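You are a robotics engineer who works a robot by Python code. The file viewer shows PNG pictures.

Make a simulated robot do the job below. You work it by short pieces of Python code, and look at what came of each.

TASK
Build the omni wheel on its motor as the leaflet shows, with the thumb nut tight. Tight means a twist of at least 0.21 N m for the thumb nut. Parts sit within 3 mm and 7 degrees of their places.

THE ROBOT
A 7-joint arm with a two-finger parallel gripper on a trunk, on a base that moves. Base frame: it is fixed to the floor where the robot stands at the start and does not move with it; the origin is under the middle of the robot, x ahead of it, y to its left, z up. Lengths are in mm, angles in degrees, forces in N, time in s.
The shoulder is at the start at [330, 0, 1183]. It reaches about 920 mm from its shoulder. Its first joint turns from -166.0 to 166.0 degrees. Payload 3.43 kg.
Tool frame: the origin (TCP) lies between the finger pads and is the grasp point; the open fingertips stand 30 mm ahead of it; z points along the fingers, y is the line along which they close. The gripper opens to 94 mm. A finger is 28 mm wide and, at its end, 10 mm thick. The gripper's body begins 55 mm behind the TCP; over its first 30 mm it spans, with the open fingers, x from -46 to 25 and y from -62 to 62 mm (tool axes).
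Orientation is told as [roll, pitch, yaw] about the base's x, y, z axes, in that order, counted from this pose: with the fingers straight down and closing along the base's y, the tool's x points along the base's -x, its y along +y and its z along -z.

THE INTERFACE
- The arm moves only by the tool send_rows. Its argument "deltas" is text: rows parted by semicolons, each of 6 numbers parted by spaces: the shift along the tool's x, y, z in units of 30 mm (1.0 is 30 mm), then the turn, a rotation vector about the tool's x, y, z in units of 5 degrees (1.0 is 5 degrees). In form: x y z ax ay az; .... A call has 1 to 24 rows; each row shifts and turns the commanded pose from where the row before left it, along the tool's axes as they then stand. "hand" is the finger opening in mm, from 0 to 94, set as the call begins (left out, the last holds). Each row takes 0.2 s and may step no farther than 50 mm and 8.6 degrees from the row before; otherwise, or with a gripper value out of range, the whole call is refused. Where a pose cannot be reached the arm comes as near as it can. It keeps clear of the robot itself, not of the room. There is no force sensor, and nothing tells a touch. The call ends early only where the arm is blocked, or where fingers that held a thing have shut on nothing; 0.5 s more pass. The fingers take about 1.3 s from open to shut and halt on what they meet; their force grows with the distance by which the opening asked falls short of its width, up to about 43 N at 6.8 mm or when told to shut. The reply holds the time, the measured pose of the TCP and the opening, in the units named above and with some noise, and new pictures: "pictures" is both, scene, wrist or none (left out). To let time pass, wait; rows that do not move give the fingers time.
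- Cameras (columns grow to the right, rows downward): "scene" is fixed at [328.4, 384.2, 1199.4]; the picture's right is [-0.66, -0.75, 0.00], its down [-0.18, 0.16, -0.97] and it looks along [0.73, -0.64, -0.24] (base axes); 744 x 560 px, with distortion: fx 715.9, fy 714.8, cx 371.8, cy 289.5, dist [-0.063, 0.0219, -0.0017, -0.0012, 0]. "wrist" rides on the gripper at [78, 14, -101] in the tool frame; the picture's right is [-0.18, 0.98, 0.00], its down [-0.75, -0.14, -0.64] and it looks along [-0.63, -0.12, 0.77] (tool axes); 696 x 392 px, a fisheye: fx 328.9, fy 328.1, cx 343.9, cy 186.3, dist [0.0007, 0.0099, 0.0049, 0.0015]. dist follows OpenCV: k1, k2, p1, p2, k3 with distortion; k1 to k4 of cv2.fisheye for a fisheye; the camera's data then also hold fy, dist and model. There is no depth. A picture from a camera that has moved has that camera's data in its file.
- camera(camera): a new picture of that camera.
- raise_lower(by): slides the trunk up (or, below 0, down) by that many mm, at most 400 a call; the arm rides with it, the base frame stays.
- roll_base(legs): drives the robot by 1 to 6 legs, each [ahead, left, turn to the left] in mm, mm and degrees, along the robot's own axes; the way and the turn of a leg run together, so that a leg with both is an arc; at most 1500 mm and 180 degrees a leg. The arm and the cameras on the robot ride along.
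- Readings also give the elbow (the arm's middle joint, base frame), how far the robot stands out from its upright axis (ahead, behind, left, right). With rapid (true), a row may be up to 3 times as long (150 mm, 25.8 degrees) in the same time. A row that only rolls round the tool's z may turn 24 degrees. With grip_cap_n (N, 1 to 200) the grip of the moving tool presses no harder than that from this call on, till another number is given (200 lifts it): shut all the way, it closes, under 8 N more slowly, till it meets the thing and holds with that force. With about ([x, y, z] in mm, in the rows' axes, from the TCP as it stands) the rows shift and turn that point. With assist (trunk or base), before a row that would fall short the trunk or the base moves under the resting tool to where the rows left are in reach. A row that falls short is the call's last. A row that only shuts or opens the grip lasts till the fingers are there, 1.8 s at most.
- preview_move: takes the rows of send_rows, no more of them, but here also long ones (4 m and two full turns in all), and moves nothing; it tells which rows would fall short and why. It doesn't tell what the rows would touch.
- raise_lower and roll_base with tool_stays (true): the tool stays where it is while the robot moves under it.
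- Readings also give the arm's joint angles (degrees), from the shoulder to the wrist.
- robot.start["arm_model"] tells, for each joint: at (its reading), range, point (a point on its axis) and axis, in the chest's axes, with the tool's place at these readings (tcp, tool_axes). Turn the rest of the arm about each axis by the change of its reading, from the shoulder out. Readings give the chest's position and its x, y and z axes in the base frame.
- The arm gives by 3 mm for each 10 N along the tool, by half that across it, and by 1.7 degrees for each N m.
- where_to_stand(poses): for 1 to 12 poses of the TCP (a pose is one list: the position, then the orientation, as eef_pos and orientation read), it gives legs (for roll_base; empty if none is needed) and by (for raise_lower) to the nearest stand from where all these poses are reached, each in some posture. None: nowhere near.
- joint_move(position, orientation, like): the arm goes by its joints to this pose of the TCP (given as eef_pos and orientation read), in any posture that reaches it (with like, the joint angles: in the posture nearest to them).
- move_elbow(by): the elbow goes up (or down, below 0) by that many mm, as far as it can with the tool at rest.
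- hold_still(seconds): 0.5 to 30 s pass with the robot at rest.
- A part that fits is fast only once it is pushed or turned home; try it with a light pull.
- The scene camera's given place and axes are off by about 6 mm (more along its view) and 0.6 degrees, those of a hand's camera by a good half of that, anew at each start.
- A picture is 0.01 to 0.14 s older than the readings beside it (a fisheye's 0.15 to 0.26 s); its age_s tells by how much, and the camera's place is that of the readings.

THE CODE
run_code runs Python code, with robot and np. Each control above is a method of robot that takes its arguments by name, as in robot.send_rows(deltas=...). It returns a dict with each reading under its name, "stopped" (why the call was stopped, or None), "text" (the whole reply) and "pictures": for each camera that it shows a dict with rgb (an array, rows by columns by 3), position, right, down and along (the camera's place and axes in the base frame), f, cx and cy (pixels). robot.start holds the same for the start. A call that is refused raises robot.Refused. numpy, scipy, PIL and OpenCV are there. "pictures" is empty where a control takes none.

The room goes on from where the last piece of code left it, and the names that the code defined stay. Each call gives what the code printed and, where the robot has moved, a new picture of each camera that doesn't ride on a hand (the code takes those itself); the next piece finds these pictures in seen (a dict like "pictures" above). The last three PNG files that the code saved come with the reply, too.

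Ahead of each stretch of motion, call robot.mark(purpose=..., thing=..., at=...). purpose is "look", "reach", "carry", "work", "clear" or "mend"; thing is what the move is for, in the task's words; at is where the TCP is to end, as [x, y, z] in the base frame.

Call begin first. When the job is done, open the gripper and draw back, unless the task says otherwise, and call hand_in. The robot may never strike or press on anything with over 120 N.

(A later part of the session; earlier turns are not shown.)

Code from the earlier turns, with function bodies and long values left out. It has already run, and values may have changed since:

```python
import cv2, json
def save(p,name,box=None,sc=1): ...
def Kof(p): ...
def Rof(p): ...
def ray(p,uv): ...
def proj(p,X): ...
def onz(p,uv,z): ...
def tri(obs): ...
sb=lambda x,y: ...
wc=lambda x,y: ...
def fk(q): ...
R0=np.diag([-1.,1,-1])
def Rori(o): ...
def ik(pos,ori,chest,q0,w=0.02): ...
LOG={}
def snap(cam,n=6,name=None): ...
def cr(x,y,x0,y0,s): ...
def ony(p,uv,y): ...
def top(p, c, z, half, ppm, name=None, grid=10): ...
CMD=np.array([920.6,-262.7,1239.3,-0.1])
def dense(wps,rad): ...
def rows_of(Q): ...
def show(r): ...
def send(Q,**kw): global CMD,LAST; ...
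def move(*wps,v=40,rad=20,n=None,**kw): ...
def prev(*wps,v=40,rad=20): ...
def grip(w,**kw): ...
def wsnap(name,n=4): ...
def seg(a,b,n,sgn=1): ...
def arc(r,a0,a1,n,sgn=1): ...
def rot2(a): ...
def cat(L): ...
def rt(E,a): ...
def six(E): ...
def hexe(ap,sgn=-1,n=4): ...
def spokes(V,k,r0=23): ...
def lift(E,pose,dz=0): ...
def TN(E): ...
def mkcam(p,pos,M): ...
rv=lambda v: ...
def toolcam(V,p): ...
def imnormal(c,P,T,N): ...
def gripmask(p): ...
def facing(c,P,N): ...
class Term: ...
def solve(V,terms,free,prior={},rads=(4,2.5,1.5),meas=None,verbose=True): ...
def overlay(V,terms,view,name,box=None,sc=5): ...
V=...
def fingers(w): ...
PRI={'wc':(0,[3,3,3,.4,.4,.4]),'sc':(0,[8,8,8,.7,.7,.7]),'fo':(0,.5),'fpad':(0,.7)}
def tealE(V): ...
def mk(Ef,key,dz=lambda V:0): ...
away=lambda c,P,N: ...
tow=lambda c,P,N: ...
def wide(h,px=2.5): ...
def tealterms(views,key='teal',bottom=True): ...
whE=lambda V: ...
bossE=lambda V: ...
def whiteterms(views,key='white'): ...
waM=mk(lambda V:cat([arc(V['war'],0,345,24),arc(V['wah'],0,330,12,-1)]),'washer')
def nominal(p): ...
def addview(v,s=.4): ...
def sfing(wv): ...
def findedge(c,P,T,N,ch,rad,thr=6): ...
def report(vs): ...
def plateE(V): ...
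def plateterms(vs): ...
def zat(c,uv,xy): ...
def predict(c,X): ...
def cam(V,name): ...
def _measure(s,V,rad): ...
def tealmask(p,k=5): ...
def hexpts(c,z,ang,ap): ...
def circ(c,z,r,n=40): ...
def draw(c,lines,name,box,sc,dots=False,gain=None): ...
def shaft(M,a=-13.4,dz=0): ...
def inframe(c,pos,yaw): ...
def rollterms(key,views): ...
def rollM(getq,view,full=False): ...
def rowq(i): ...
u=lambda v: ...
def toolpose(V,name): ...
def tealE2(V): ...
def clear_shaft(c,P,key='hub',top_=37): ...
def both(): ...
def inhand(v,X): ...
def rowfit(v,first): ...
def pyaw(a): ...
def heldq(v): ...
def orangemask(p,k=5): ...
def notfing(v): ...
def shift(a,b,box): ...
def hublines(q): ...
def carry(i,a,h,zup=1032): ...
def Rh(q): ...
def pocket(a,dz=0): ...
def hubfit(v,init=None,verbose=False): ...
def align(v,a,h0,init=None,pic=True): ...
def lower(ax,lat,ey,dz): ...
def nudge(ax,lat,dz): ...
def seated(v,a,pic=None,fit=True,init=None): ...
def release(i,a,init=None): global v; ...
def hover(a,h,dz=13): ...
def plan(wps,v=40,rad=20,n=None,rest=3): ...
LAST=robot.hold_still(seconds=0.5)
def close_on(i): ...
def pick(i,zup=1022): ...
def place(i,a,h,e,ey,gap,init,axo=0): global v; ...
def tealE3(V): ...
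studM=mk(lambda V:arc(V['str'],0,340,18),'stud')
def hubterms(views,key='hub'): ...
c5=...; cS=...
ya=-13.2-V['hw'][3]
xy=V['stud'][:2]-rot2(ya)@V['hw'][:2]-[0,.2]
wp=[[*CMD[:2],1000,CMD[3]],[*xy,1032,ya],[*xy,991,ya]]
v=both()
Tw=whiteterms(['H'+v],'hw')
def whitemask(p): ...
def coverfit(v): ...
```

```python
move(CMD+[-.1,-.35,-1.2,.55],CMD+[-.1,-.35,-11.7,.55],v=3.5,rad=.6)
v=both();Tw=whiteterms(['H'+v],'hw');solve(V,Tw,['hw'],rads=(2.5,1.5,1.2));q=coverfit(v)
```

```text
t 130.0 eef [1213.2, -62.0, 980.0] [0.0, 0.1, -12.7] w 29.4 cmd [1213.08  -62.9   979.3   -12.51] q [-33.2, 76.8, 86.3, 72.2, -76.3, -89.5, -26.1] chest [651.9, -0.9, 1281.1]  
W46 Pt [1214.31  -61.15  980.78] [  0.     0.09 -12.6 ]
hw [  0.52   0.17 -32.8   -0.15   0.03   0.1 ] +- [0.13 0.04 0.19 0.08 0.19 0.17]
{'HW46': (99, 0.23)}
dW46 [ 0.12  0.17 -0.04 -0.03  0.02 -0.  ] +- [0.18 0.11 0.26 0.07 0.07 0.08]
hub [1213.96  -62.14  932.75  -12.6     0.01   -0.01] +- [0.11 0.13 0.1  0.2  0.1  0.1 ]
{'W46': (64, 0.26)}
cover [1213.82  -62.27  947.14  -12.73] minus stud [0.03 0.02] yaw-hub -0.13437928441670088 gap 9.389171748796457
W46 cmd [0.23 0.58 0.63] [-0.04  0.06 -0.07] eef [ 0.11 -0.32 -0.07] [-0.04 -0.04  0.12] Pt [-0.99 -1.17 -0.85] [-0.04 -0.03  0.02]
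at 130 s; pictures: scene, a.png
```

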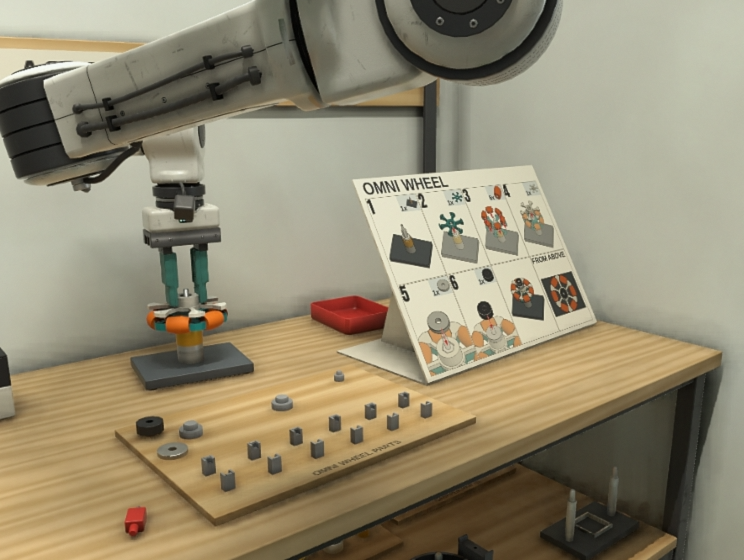

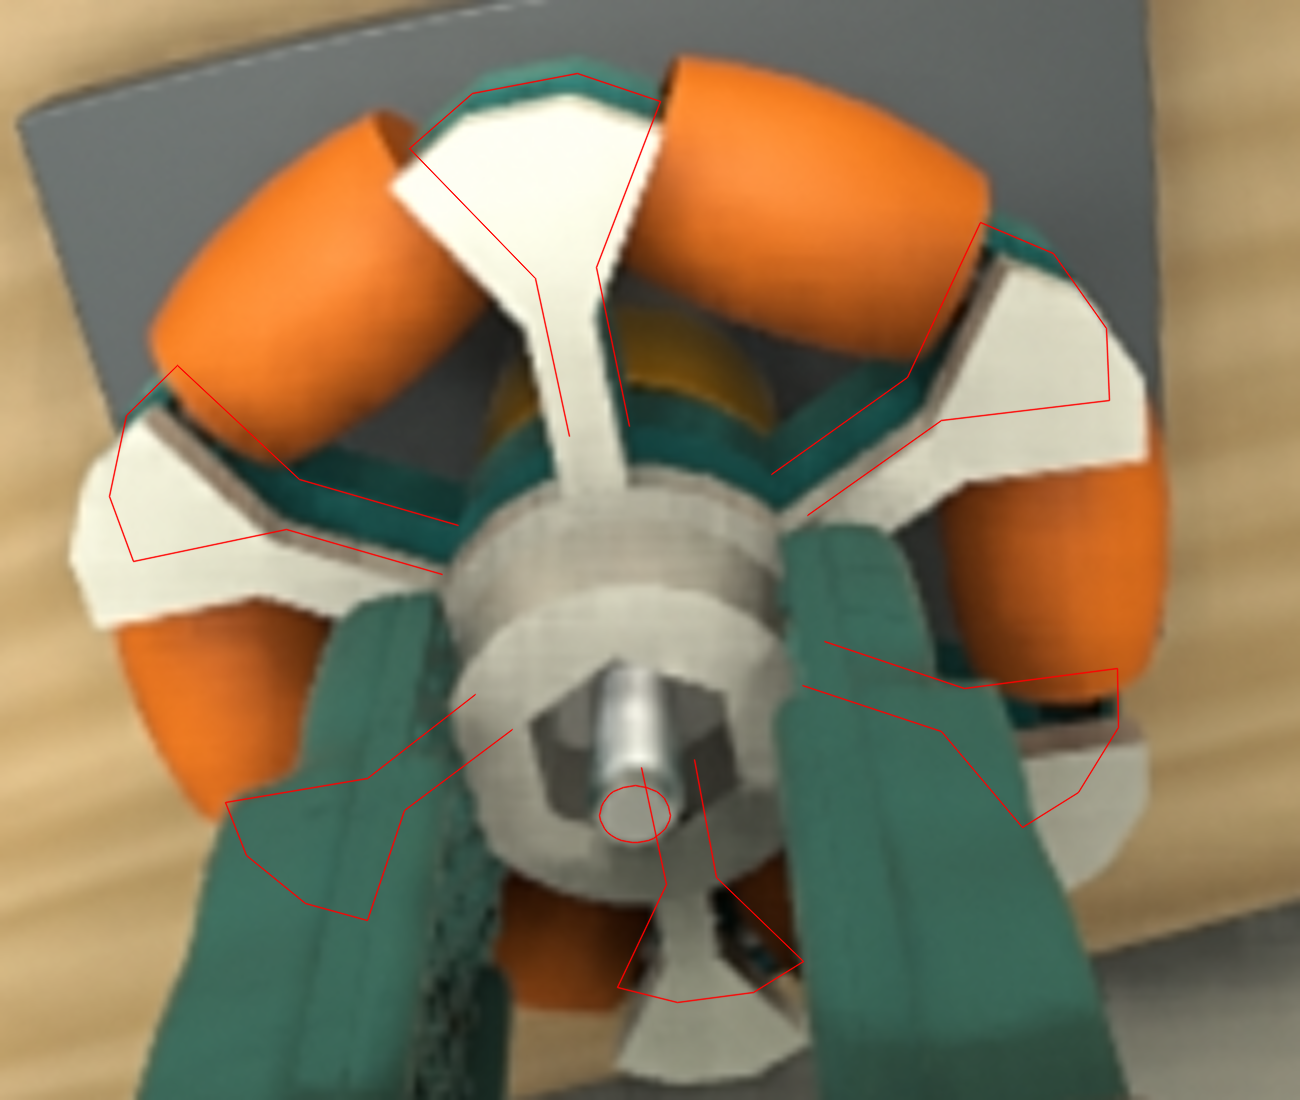

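```python
move(CMD+[0,0,-5,.08],v=2.2)
v=both();Tw=whiteterms(['H'+v],'hw');solve(V,Tw,['hw'],rads=(2.5,1.5,1.2));q=coverfit(v)
gp=q[2]-5-V['hub'][2]
if gp<5.2:
    robot.mark(purpose='work',thing='white cover',at=[CMD[0],CMD[1],970.3])
    move(CMD+[0,0,-gp-2,0],v=3)
    v=both();Tw=whiteterms(['H'+v],'hw');solve(V,Tw,['hw'],rads=(2.5,1.5,1.2));V['d'+v][2]=1.2;q=coverfit(v)
save(LOG['S'+v[1:]],'b.png',(135,270,245,350),10)
```

```text
t 131.9 eef [1214.1, -61.5, 974.8] [0.1, 0.1, -12.7] w 29.4 cmd [1213.08  -62.9   974.3   -12.43] q [-33.2, 76.3, 86.5, 72.0, -75.9, -89.1, -26.0] chest [651.9, -0.9, 1281.1]  
W47 Pt [1212.81  -61.41  973.79] [  0.     0.08 -12.8 ]
hw [  0.51   0.19 -32.78  -0.15  -0.01   0.04] +- [0.13 0.04 0.19 0.07 0.19 0.16]
{'HW47': (103, 0.22)}
dW47 [ 0.22  0.08 -0.51 -0.02 -0.    0.  ] +- [0.19 0.1  0.27 0.06 0.07 0.08]
hub [1213.89  -62.17  932.74  -12.94   -0.     -0.01] +- [0.13 0.15 0.1  0.26 0.1  0.1 ]
{'W47': (54, 0.26)}
cover [1213.8   -62.28  941.25  -12.74] minus stud [0.02 0.02] yaw-hub 0.19956880059530313 gap 3.5098737854480078
W47 cmd [ 0.21  0.54 -0.27] [ 0.    0.04 -0.16] eef [-0.81 -0.86 -0.77] [-0.1  -0.06  0.11] Pt [ 0.48 -0.95  0.24] [ 0.   -0.04  0.21]
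t 133.6 eef [1213.1, -63.0, 970.8] [0.0, 0.0, -12.7] w 29.4 cmd [1213.08  -62.9   968.79  -12.43] q [-33.1, 76.0, 86.6, 71.8, -75.6, -88.9, -25.9] chest [651.7, -0.8, 1281.2]  
W48 Pt [1213.57  -60.97  972.33] [  0.06   0.04 -12.68]
hw [  0.49   0.19 -32.73  -0.17   0.03   0.02] +- [0.13 0.04 0.19 0.08 0.2  0.17]
{'HW48': (98, 0.24)}
dW48 [ 0.34  0.14  0.56 -0.02  0.02  0.01] +- [0.16 0.1  0.22 0.06 0.07 0.08]
hub [1214.04  -62.25  932.77  -12.59    0.01   -0.01] +- [0.11 0.12 0.1  0.19 0.1  0.1 ]
{'W48': (66, 0.28)}
cover [1213.86  -62.44  937.97  -12.72] minus stud [ 0.08 -0.14] yaw-hub -0.13526685948899342 gap 0.2045243686561662
W48 cmd [0.29 0.39 1.91] [-0.01  0.03 -0.12] eef [ 0.26  0.49 -0.1 ] [-0.01  0.03  0.15] Pt [-0.2  -1.54 -1.63] [-0.07 -0.01  0.13]
at 134 s; pictures: scene, a.png, b.png
```

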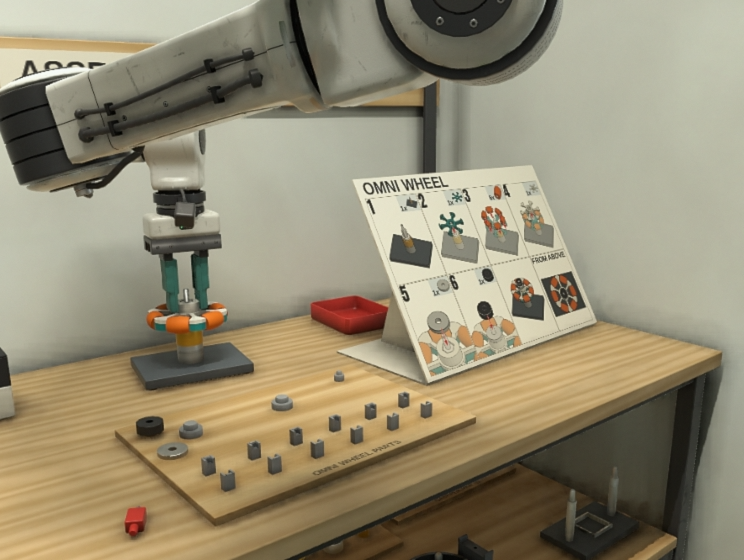

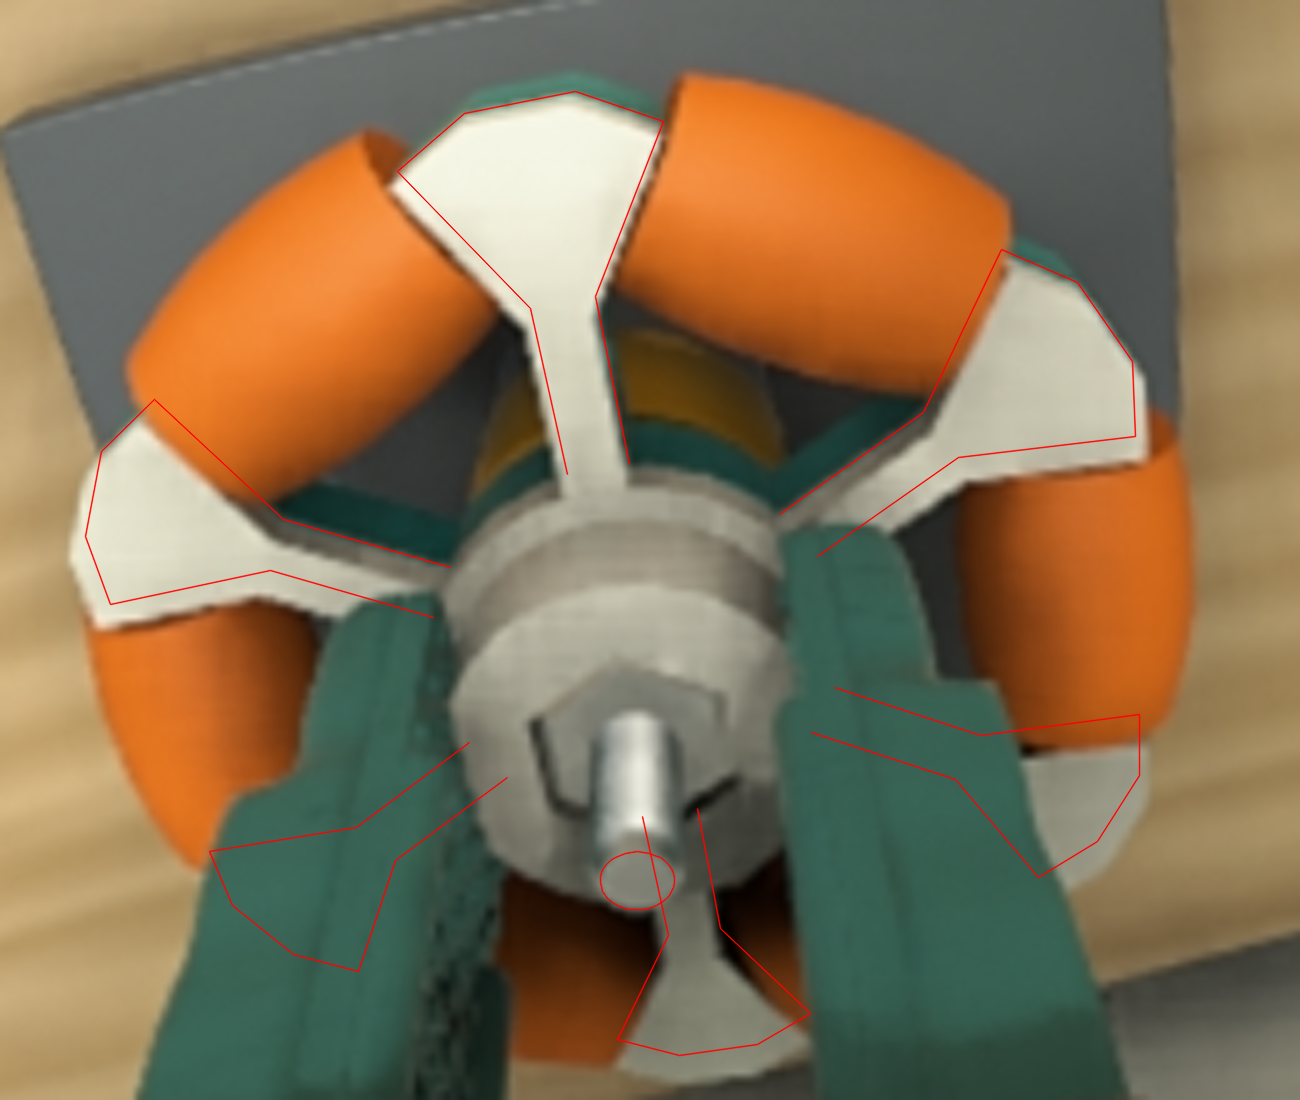

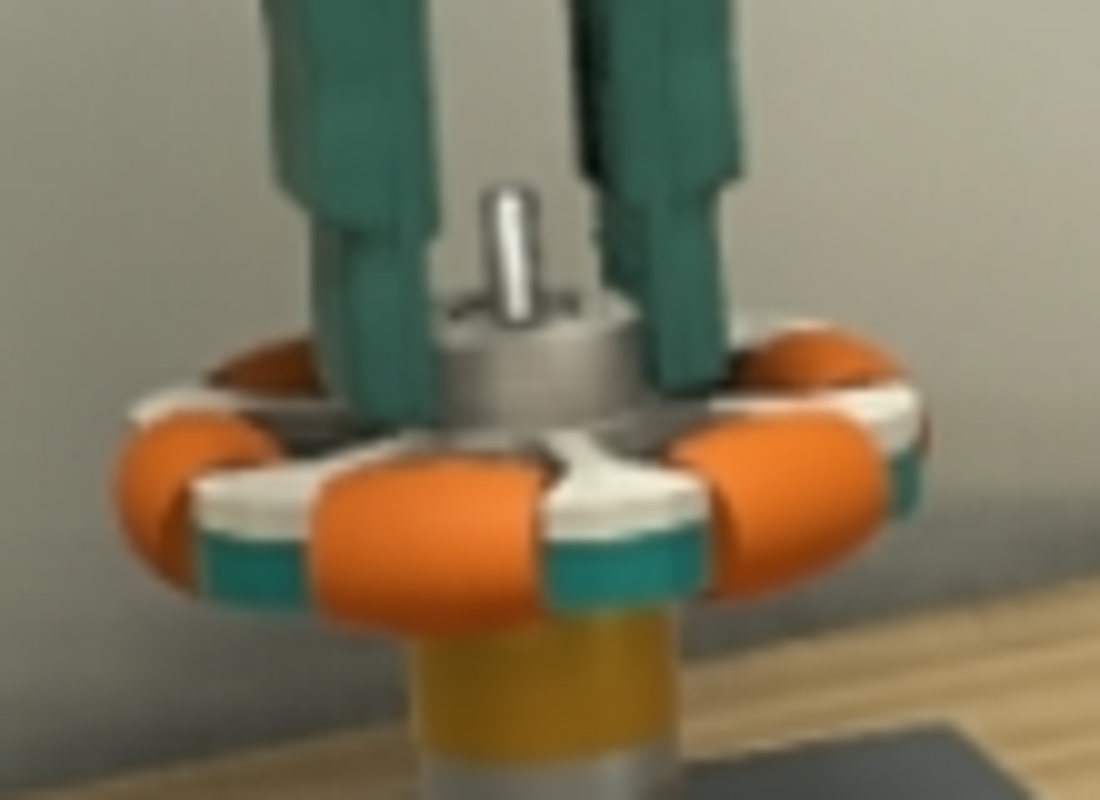

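```python
c4=cam(V,'W4');c2=cam(V,'W2')
peg=tri([(c4,wc(810,283)),(c5,wc(836,392)),(cS,sb(365,610))]);print('peg',peg)
nut=tri([(c4,wc(852,369)),(c2,wc(1126,130)),(cS,sb(200,605))]);print('nut',nut)
robot.mark(purpose='clear',thing='white cover',at=[CMD[0],CMD[1],1010])
grip(44);v=both();save(LOG[v],'b.png',(220,0,480,230),5)
g=np.array([973.4,86.5,888.6,-18])
robot.mark(purpose='reach',thing='washer',at=list(g[:3]))
move([CMD[0],CMD[1],1015,CMD[3]],[g[0],g[1],960,g[3]],g,v=30,rad=[12,25])
v=both();Ta=[Term(v,waM,None,thr=6)];solve(V,Ta,['d'+v],PRI,rads=(3,2,1.2));report([v]);print(inhand(v,V['washer']))
overlay(V,Ta,v,'a.png',(240,50,470,250),6);save(LOG['S'+v[1:]],'c.png',(120,390,230,480),10)
```

```text
peg (array([1001.44,   49.34,  872.41]), [array([-0.7, -0.5]), array([0.9, 1.2]), array([0.1, 0.3])])
nut (array([1033.53,   83.12,  873.68]), [array([ 0.6, -0.1]), array([-0.2,  0.1]), array([ 0. , -0.1])])
t 134.4 eef [1213.6, -62.3, 969.2] [0.0, 0.0, -12.8] w 44.4 cmd [1213.08  -62.9   968.79  -12.43] q [-33.1, 75.8, 86.7, 71.7, -75.5, -88.7, -25.8] chest [652.0, -0.9, 1281.1]  
W49 Pt [1213.38  -61.68  969.2 ] [  0.01   0.07 -12.7 ]
t 138.5 eef [972.8, 88.1, 889.6] [0.2, -0.1, -18.0] w 44.4 cmd [973.4  86.5 888.6 -18. ] q [-79.2, 69.5, 107.1, 117.2, -63.8, -85.1, -24.4] chest [651.5, 0.5, 1280.2]  
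W50 Pt [973.43  89.15 889.81] [  0.14  -0.1  -17.95]
dW50 [-0.59  0.07 -0.2  -0.01  0.01 -0.  ] +- [0.22 0.13 0.37 0.08 0.08 0.08]
{'W50': (36, 0.24)}
W50 cmd [-0.87  0.8   0.48] [ 0.08 -0.05  0.01] eef [-0.27 -0.8  -0.52] [-0.12  0.05  0.01] Pt [-0.89 -1.85 -0.72] [-0.06  0.06 -0.04]
[  0.94  -0.44 -25.95]
at 139 s; pictures: scene, b.png, a.png, c.png
```

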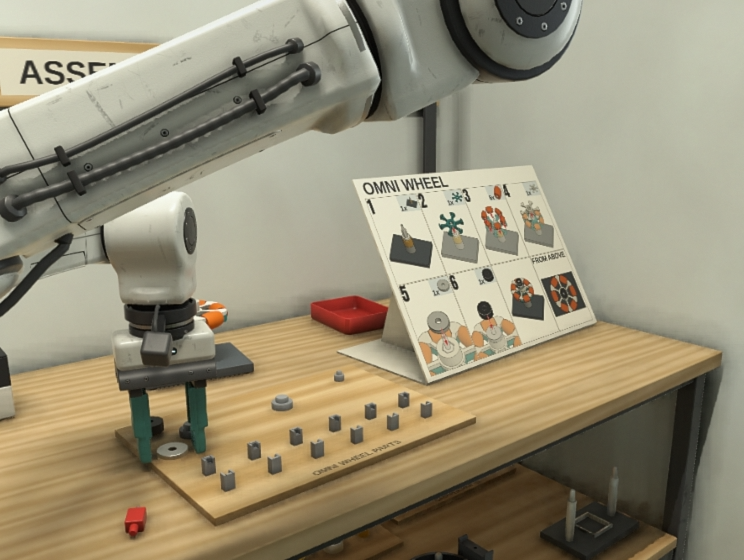

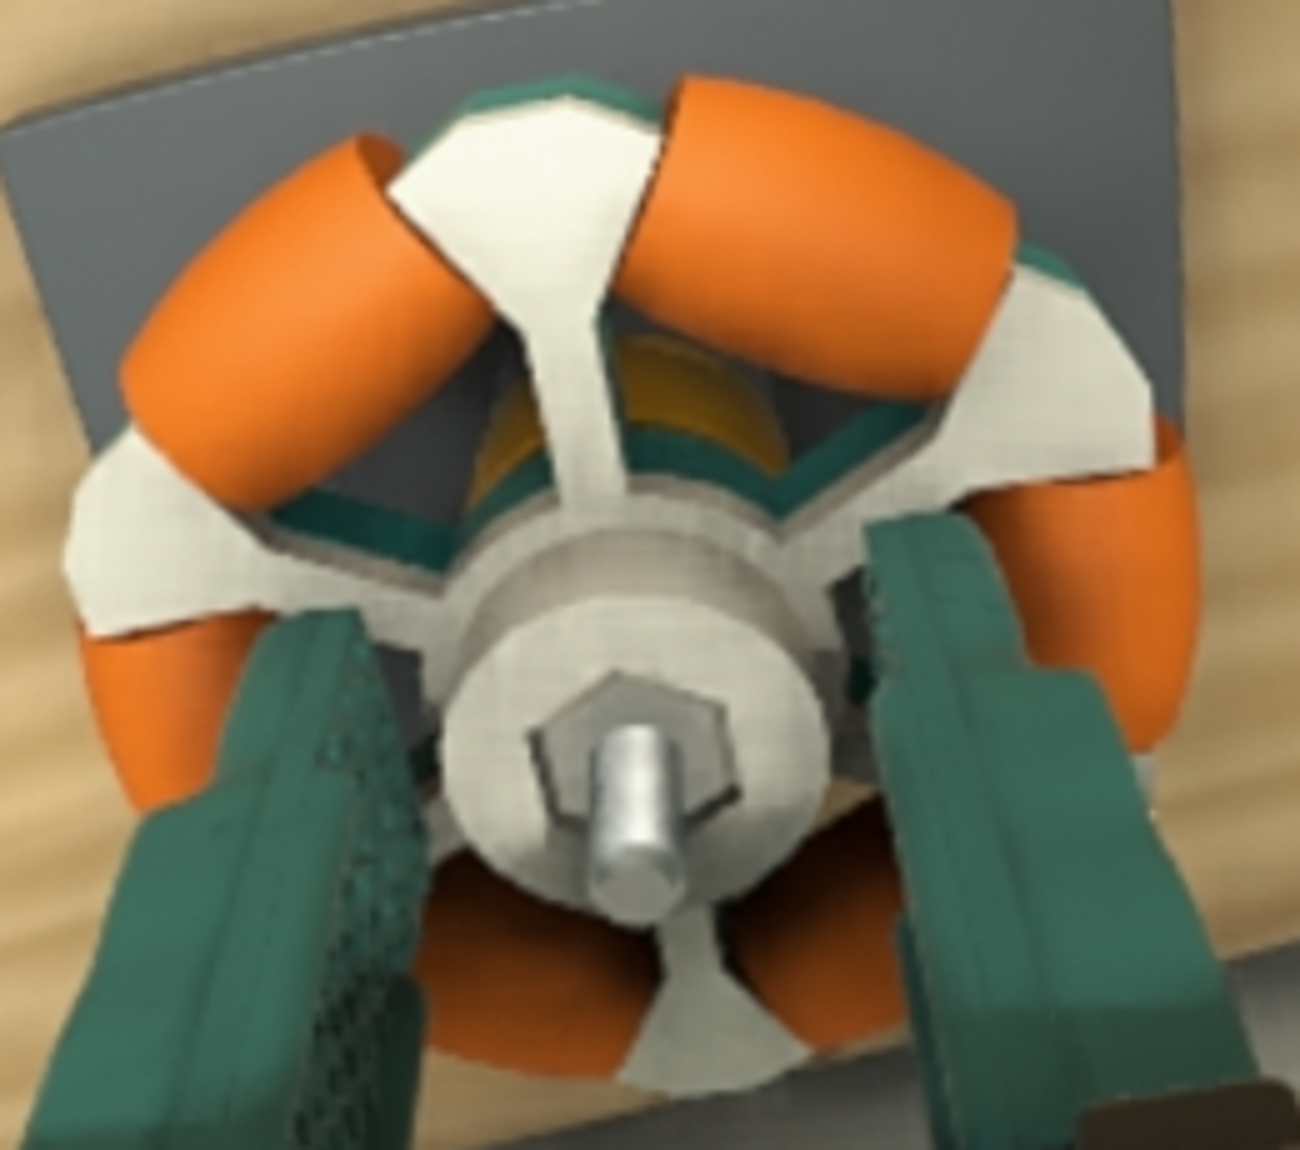

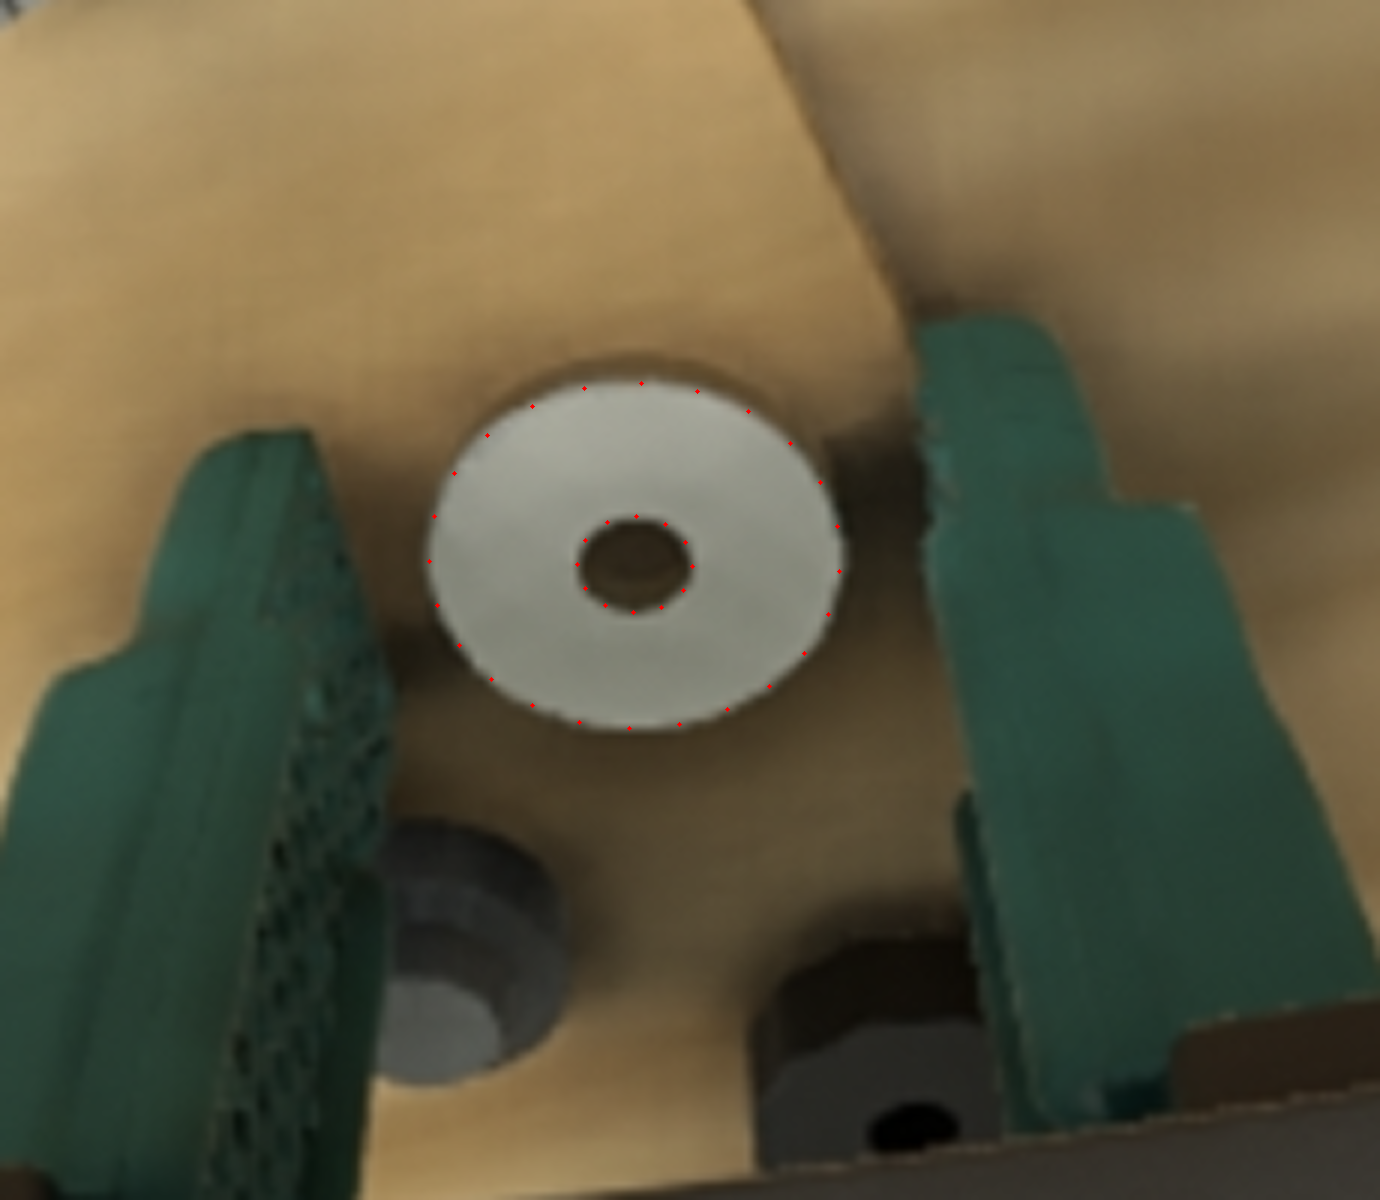

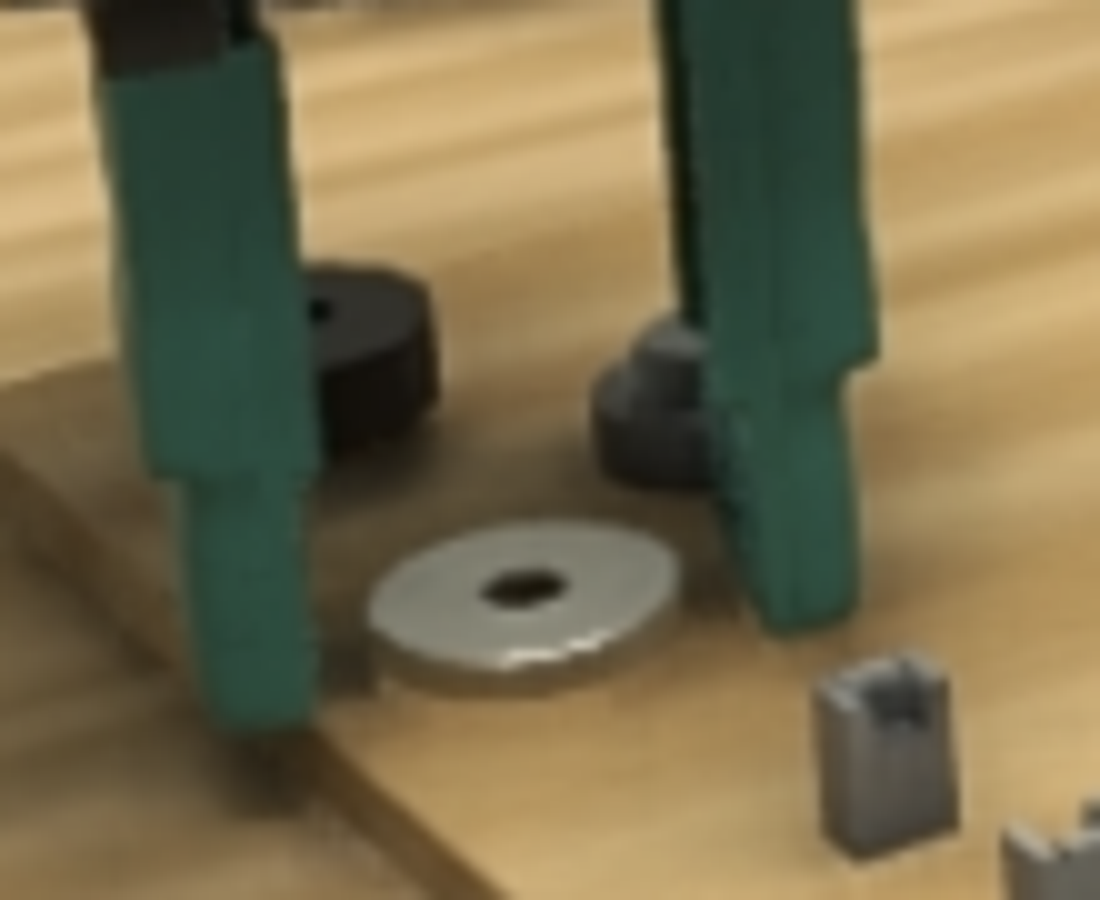

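```python
V['cov']=np.array([1213.86,-62.35,937.8,-12.7])
def coverterms(v,boss=True):
    T=whiteterms([v],'cov');return (T if boss else T[:1])+plateterms([v])
T=coverterms('W49')+[Term('W49',studM,None,thr=4,mask=False)]
solve(V,T,['dW49','cov'],{**PRI,'cov':(V['cov'].copy(),[.15,.15,.1,1])},rads=(3,2,1.2))
grip(0,grip_cap_n=18);assert 27<LAST['gripper_width']<33
v=both();V['hwa']=np.array([.9,.15,-26,0,0,0])
hwaM=mk(lambda V:cat([arc(V['war'],0,350,36),arc(V['wah'],0,345,24,-1)]),'hwa')
def washfit(v):
    T=[Term('H'+v,hwaM,None,thr=5)];solve(V,T,['hwa'],{'hwa':([.9,.15,-26,0,0,0],[2,1,.3,.01,1,1])},rads=(2.5,1.5,1.2));return T
washfit(v)
ya=-14;xy=V['stud'][:2]-rot2(ya)@V['hwa'][:2]-[.25,.55]
robot.mark(purpose='carry',thing='washer',at=[*xy,982])
move([*CMD[:2],990,CMD[3]],[*xy,1028,ya],[*xy,1003.5,ya],v=28,rad=[35,10])
v=both();T=washfit(v)
def discmask(v,q,r,dzs):
    m=np.zeros((392,696),np.uint8);X=np.vstack([circ(q,q[2]+dz,r+1) for dz in dzs]);cv2.fillConvexPoly(m,cv2.convexHull(proj(cam(V,'H'+v),X).round().astype(np.int32)),1);LOG[v]['held']=m
def overstud(v,q,r,th,boss=True):
    discmask(v,q,r,(0,-th));Tc=coverterms(v,boss);solve(V,Tc,['d'+v],PRI,rads=(3,2,1.2));report([v])
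    P,R_=toolpose(V,v);c=P+R_@R0@(q[:3]+Rh(q)@[0,0,-th]);print('bottom centre - stud top',c-V['stud']);overlay(V,Tc,v,'a.png',(220,0,480,230),5);return c-V['stud']
e=overstud(v,V['hwa'],16,5);overlay(V,T,'H'+v,'c.png');save(LOG['S'+v[1:]],'b.png',(150,260,225,335),14)
```

```text
dW49 [ 0.46  0.13 -0.68 -0.03  0.03  0.01] +- [0.11 0.09 0.14 0.05 0.06 0.07]
cov [1213.9   -62.37  937.86  -12.67] +- [0.09 0.08 0.09 0.09]
{'W49': (147, 0.25)}
t 140.1 eef [973.0, 87.7, 889.8] [0.1, -0.1, -18.0] w 30.7 cmd [973.4  86.5 888.6 -18. ] q [-79.1, 69.5, 107.0, 117.1, -63.9, -85.1, -24.3] chest [651.5, 0.5, 1280.2]  
W51 Pt [973.34  88.54 889.18] [  0.09  -0.15 -17.87]
hwa [  0.67   0.19 -25.93   0.     0.43  -0.66] +- [0.18 0.07 0.28 0.01 0.66 0.48]
{'HW51': (47, 0.28)}
t 144.4 eef [1212.6, -62.9, 1004.1] [-0.1, 0.1, -13.9] w 30.7 cmd [1212.84  -62.87 1003.5   -14.  ] q [-33.3, 78.5, 85.1, 73.2, -77.7, -91.5, -25.4] chest [651.6, 0.4, 1280.2]  
W52 Pt [1212.78  -60.97 1003.03] [ -0.03   0.21 -13.88]
hwa [  0.63   0.22 -25.93   0.     0.33  -0.81] +- [0.19 0.08 0.29 0.01 0.74 0.62]
{'HW52': (42, 0.34)}
dW52 [ 0.14 -0.19 -0.58 -0.02  0.03  0.04] +- [0.12 0.1  0.2  0.05 0.06 0.06]
{'W52': (107, 0.23)}
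W52 cmd [-0.08  0.07 -0.31] [-0.06  0.1   0.1 ] eef [ 0.16  0.1  -0.91] [ 0.04  0.   -0.  ] Pt [-0.02 -1.83  0.16] [-0.03 -0.11 -0.03]
bottom centre - stud top [-0.35 -0.45  2.83]
at 144 s; pictures: scene, a.png, c.png, b.png
```

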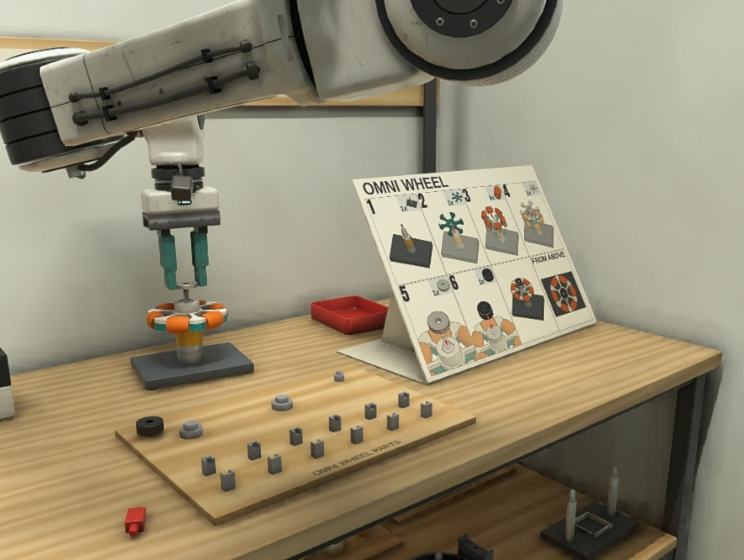

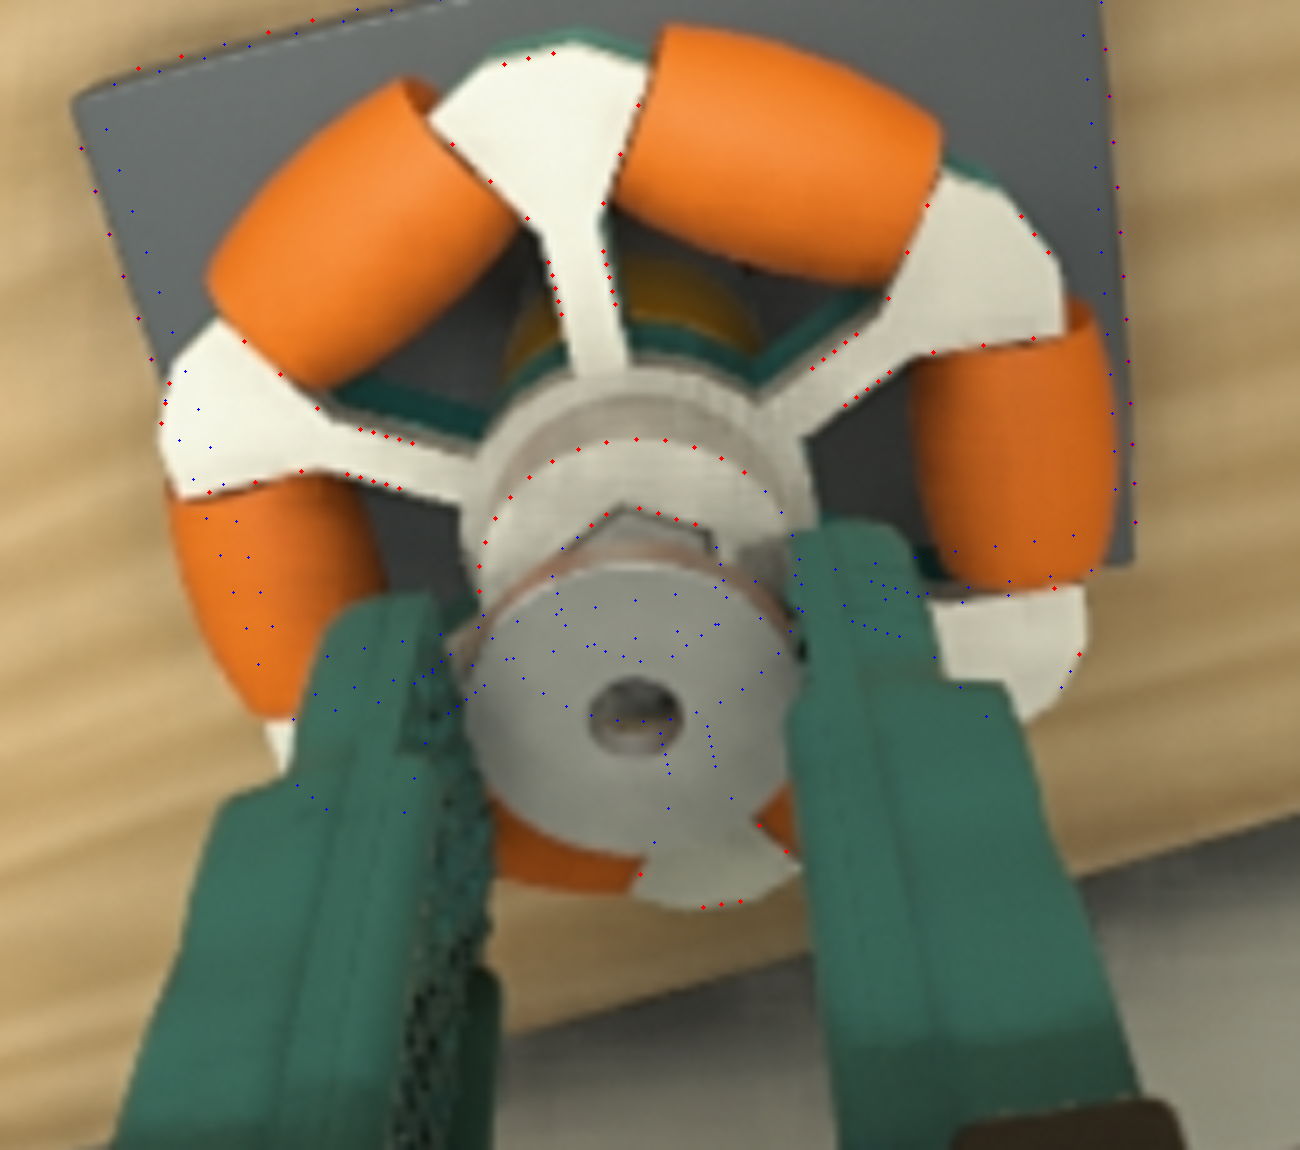

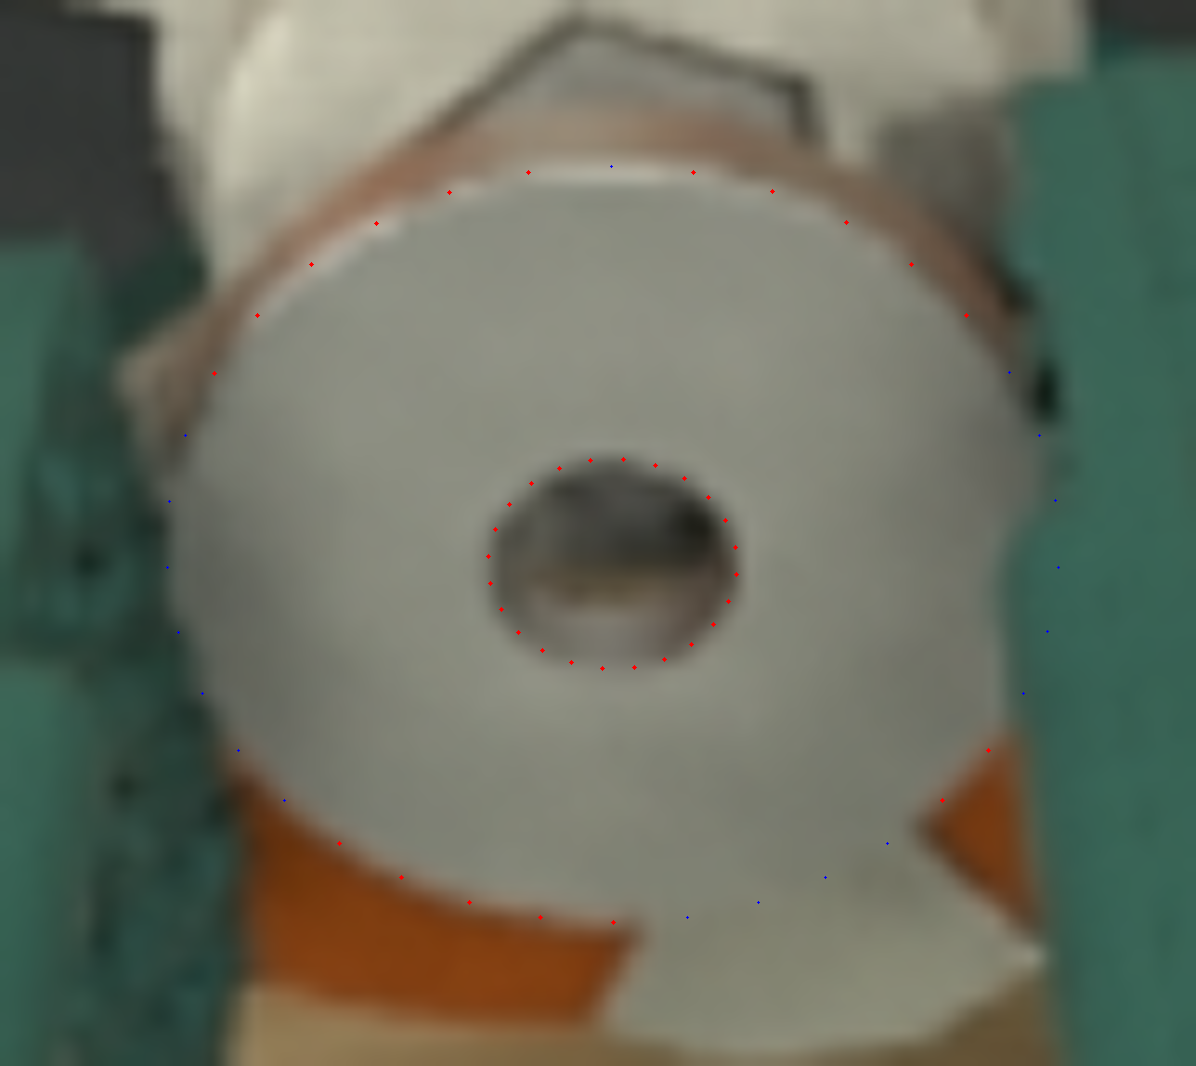

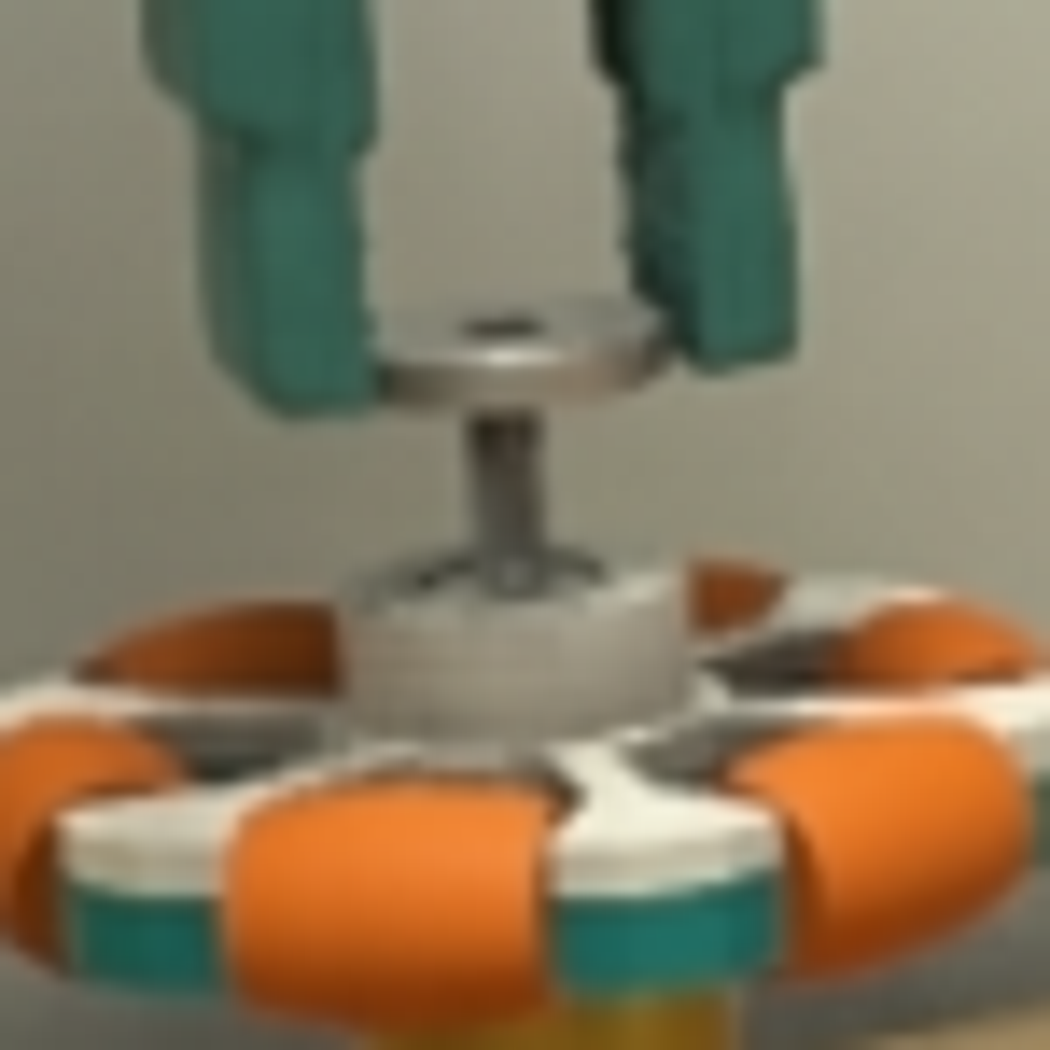

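```python
move(CMD+[.25,.3,-1.2,0],CMD+[.25,.3,-7,0],v=2.6,rad=.6)
v=both();T=washfit(v);e=overstud(v,V['hwa'],16,5)
if e[2]<-3 and np.abs(V['hwa'][4:]).max()<3:
    move(CMD+[0,0,-(e[2]+V['stud'][2]-950.9)-.5,0],v=4.5)
    v=both();T=washfit(v);e=overstud(v,V['hwa'],16,5,False)
save(LOG['S'+v[1:]],'b.png',(150,260,225,335),14)
```

```text
t 146.3 eef [1213.9, -62.7, 996.5] [-0.1, 0.1, -13.9] w 30.7 cmd [1213.09  -62.57  996.5   -14.  ] q [-33.3, 78.0, 85.3, 72.8, -77.2, -91.0, -25.1] chest [651.6, 0.4, 1280.2]  
W53 Pt [1213.76  -60.96  995.47] [ -0.07   0.18 -13.98]
hwa [  0.47   0.18 -25.9    0.     0.44  -1.21] +- [0.18 0.07 0.28 0.01 0.69 0.53]
{'HW53': (45, 0.28)}
dW53 [ 0.26  0.2  -0.31 -0.01  0.03  0.05] +- [0.12 0.09 0.19 0.05 0.07 0.05]
{'W53': (93, 0.12)}
W53 cmd [ 0.4   0.37 -0.28] [-0.06  0.1   0.08] eef [-0.41  0.5  -0.28] [ 0.04 -0.   -0.02] Pt [-0.27 -1.24  0.75] [ 0.01 -0.08  0.06]
bottom centre - stud top [ 0.25  0.15 -4.09]
t 148.4 eef [1213.3, -61.7, 981.8] [-0.2, 0.1, -14.0] w 30.7 cmd [1213.09  -62.57  981.57  -14.  ] q [-33.2, 77.3, 86.8, 72.1, -77.1, -89.2, -24.8] chest [651.6, -0.2, 1281.6]  
W54 Pt [1212.87  -60.72  982.  ] [ -0.13   0.25 -13.88]
hwa [  0.94   0.34 -26.08  -0.    -0.31   0.36] +- [0.19 0.09 0.29 0.01 0.7  0.51]
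{'HW54': (33, 0.21)}
dW54 [0.48 0.22 0.23 0.   0.03 0.04] +- [0.11 0.08 0.17 0.05 0.06 0.05]
{'W54': (87, 0.13)}
W54 cmd [0.32 0.65 0.6 ] [-0.09  0.11  0.07] eef [ 0.11 -0.23  0.37] [0.11 0.01 0.07] Pt [ 0.54 -1.2   0.18] [ 0.04 -0.13 -0.05]
bottom centre - stud top [  0.51   0.43 -18.33]
at 148 s; pictures: scene, a.png, b.png
```

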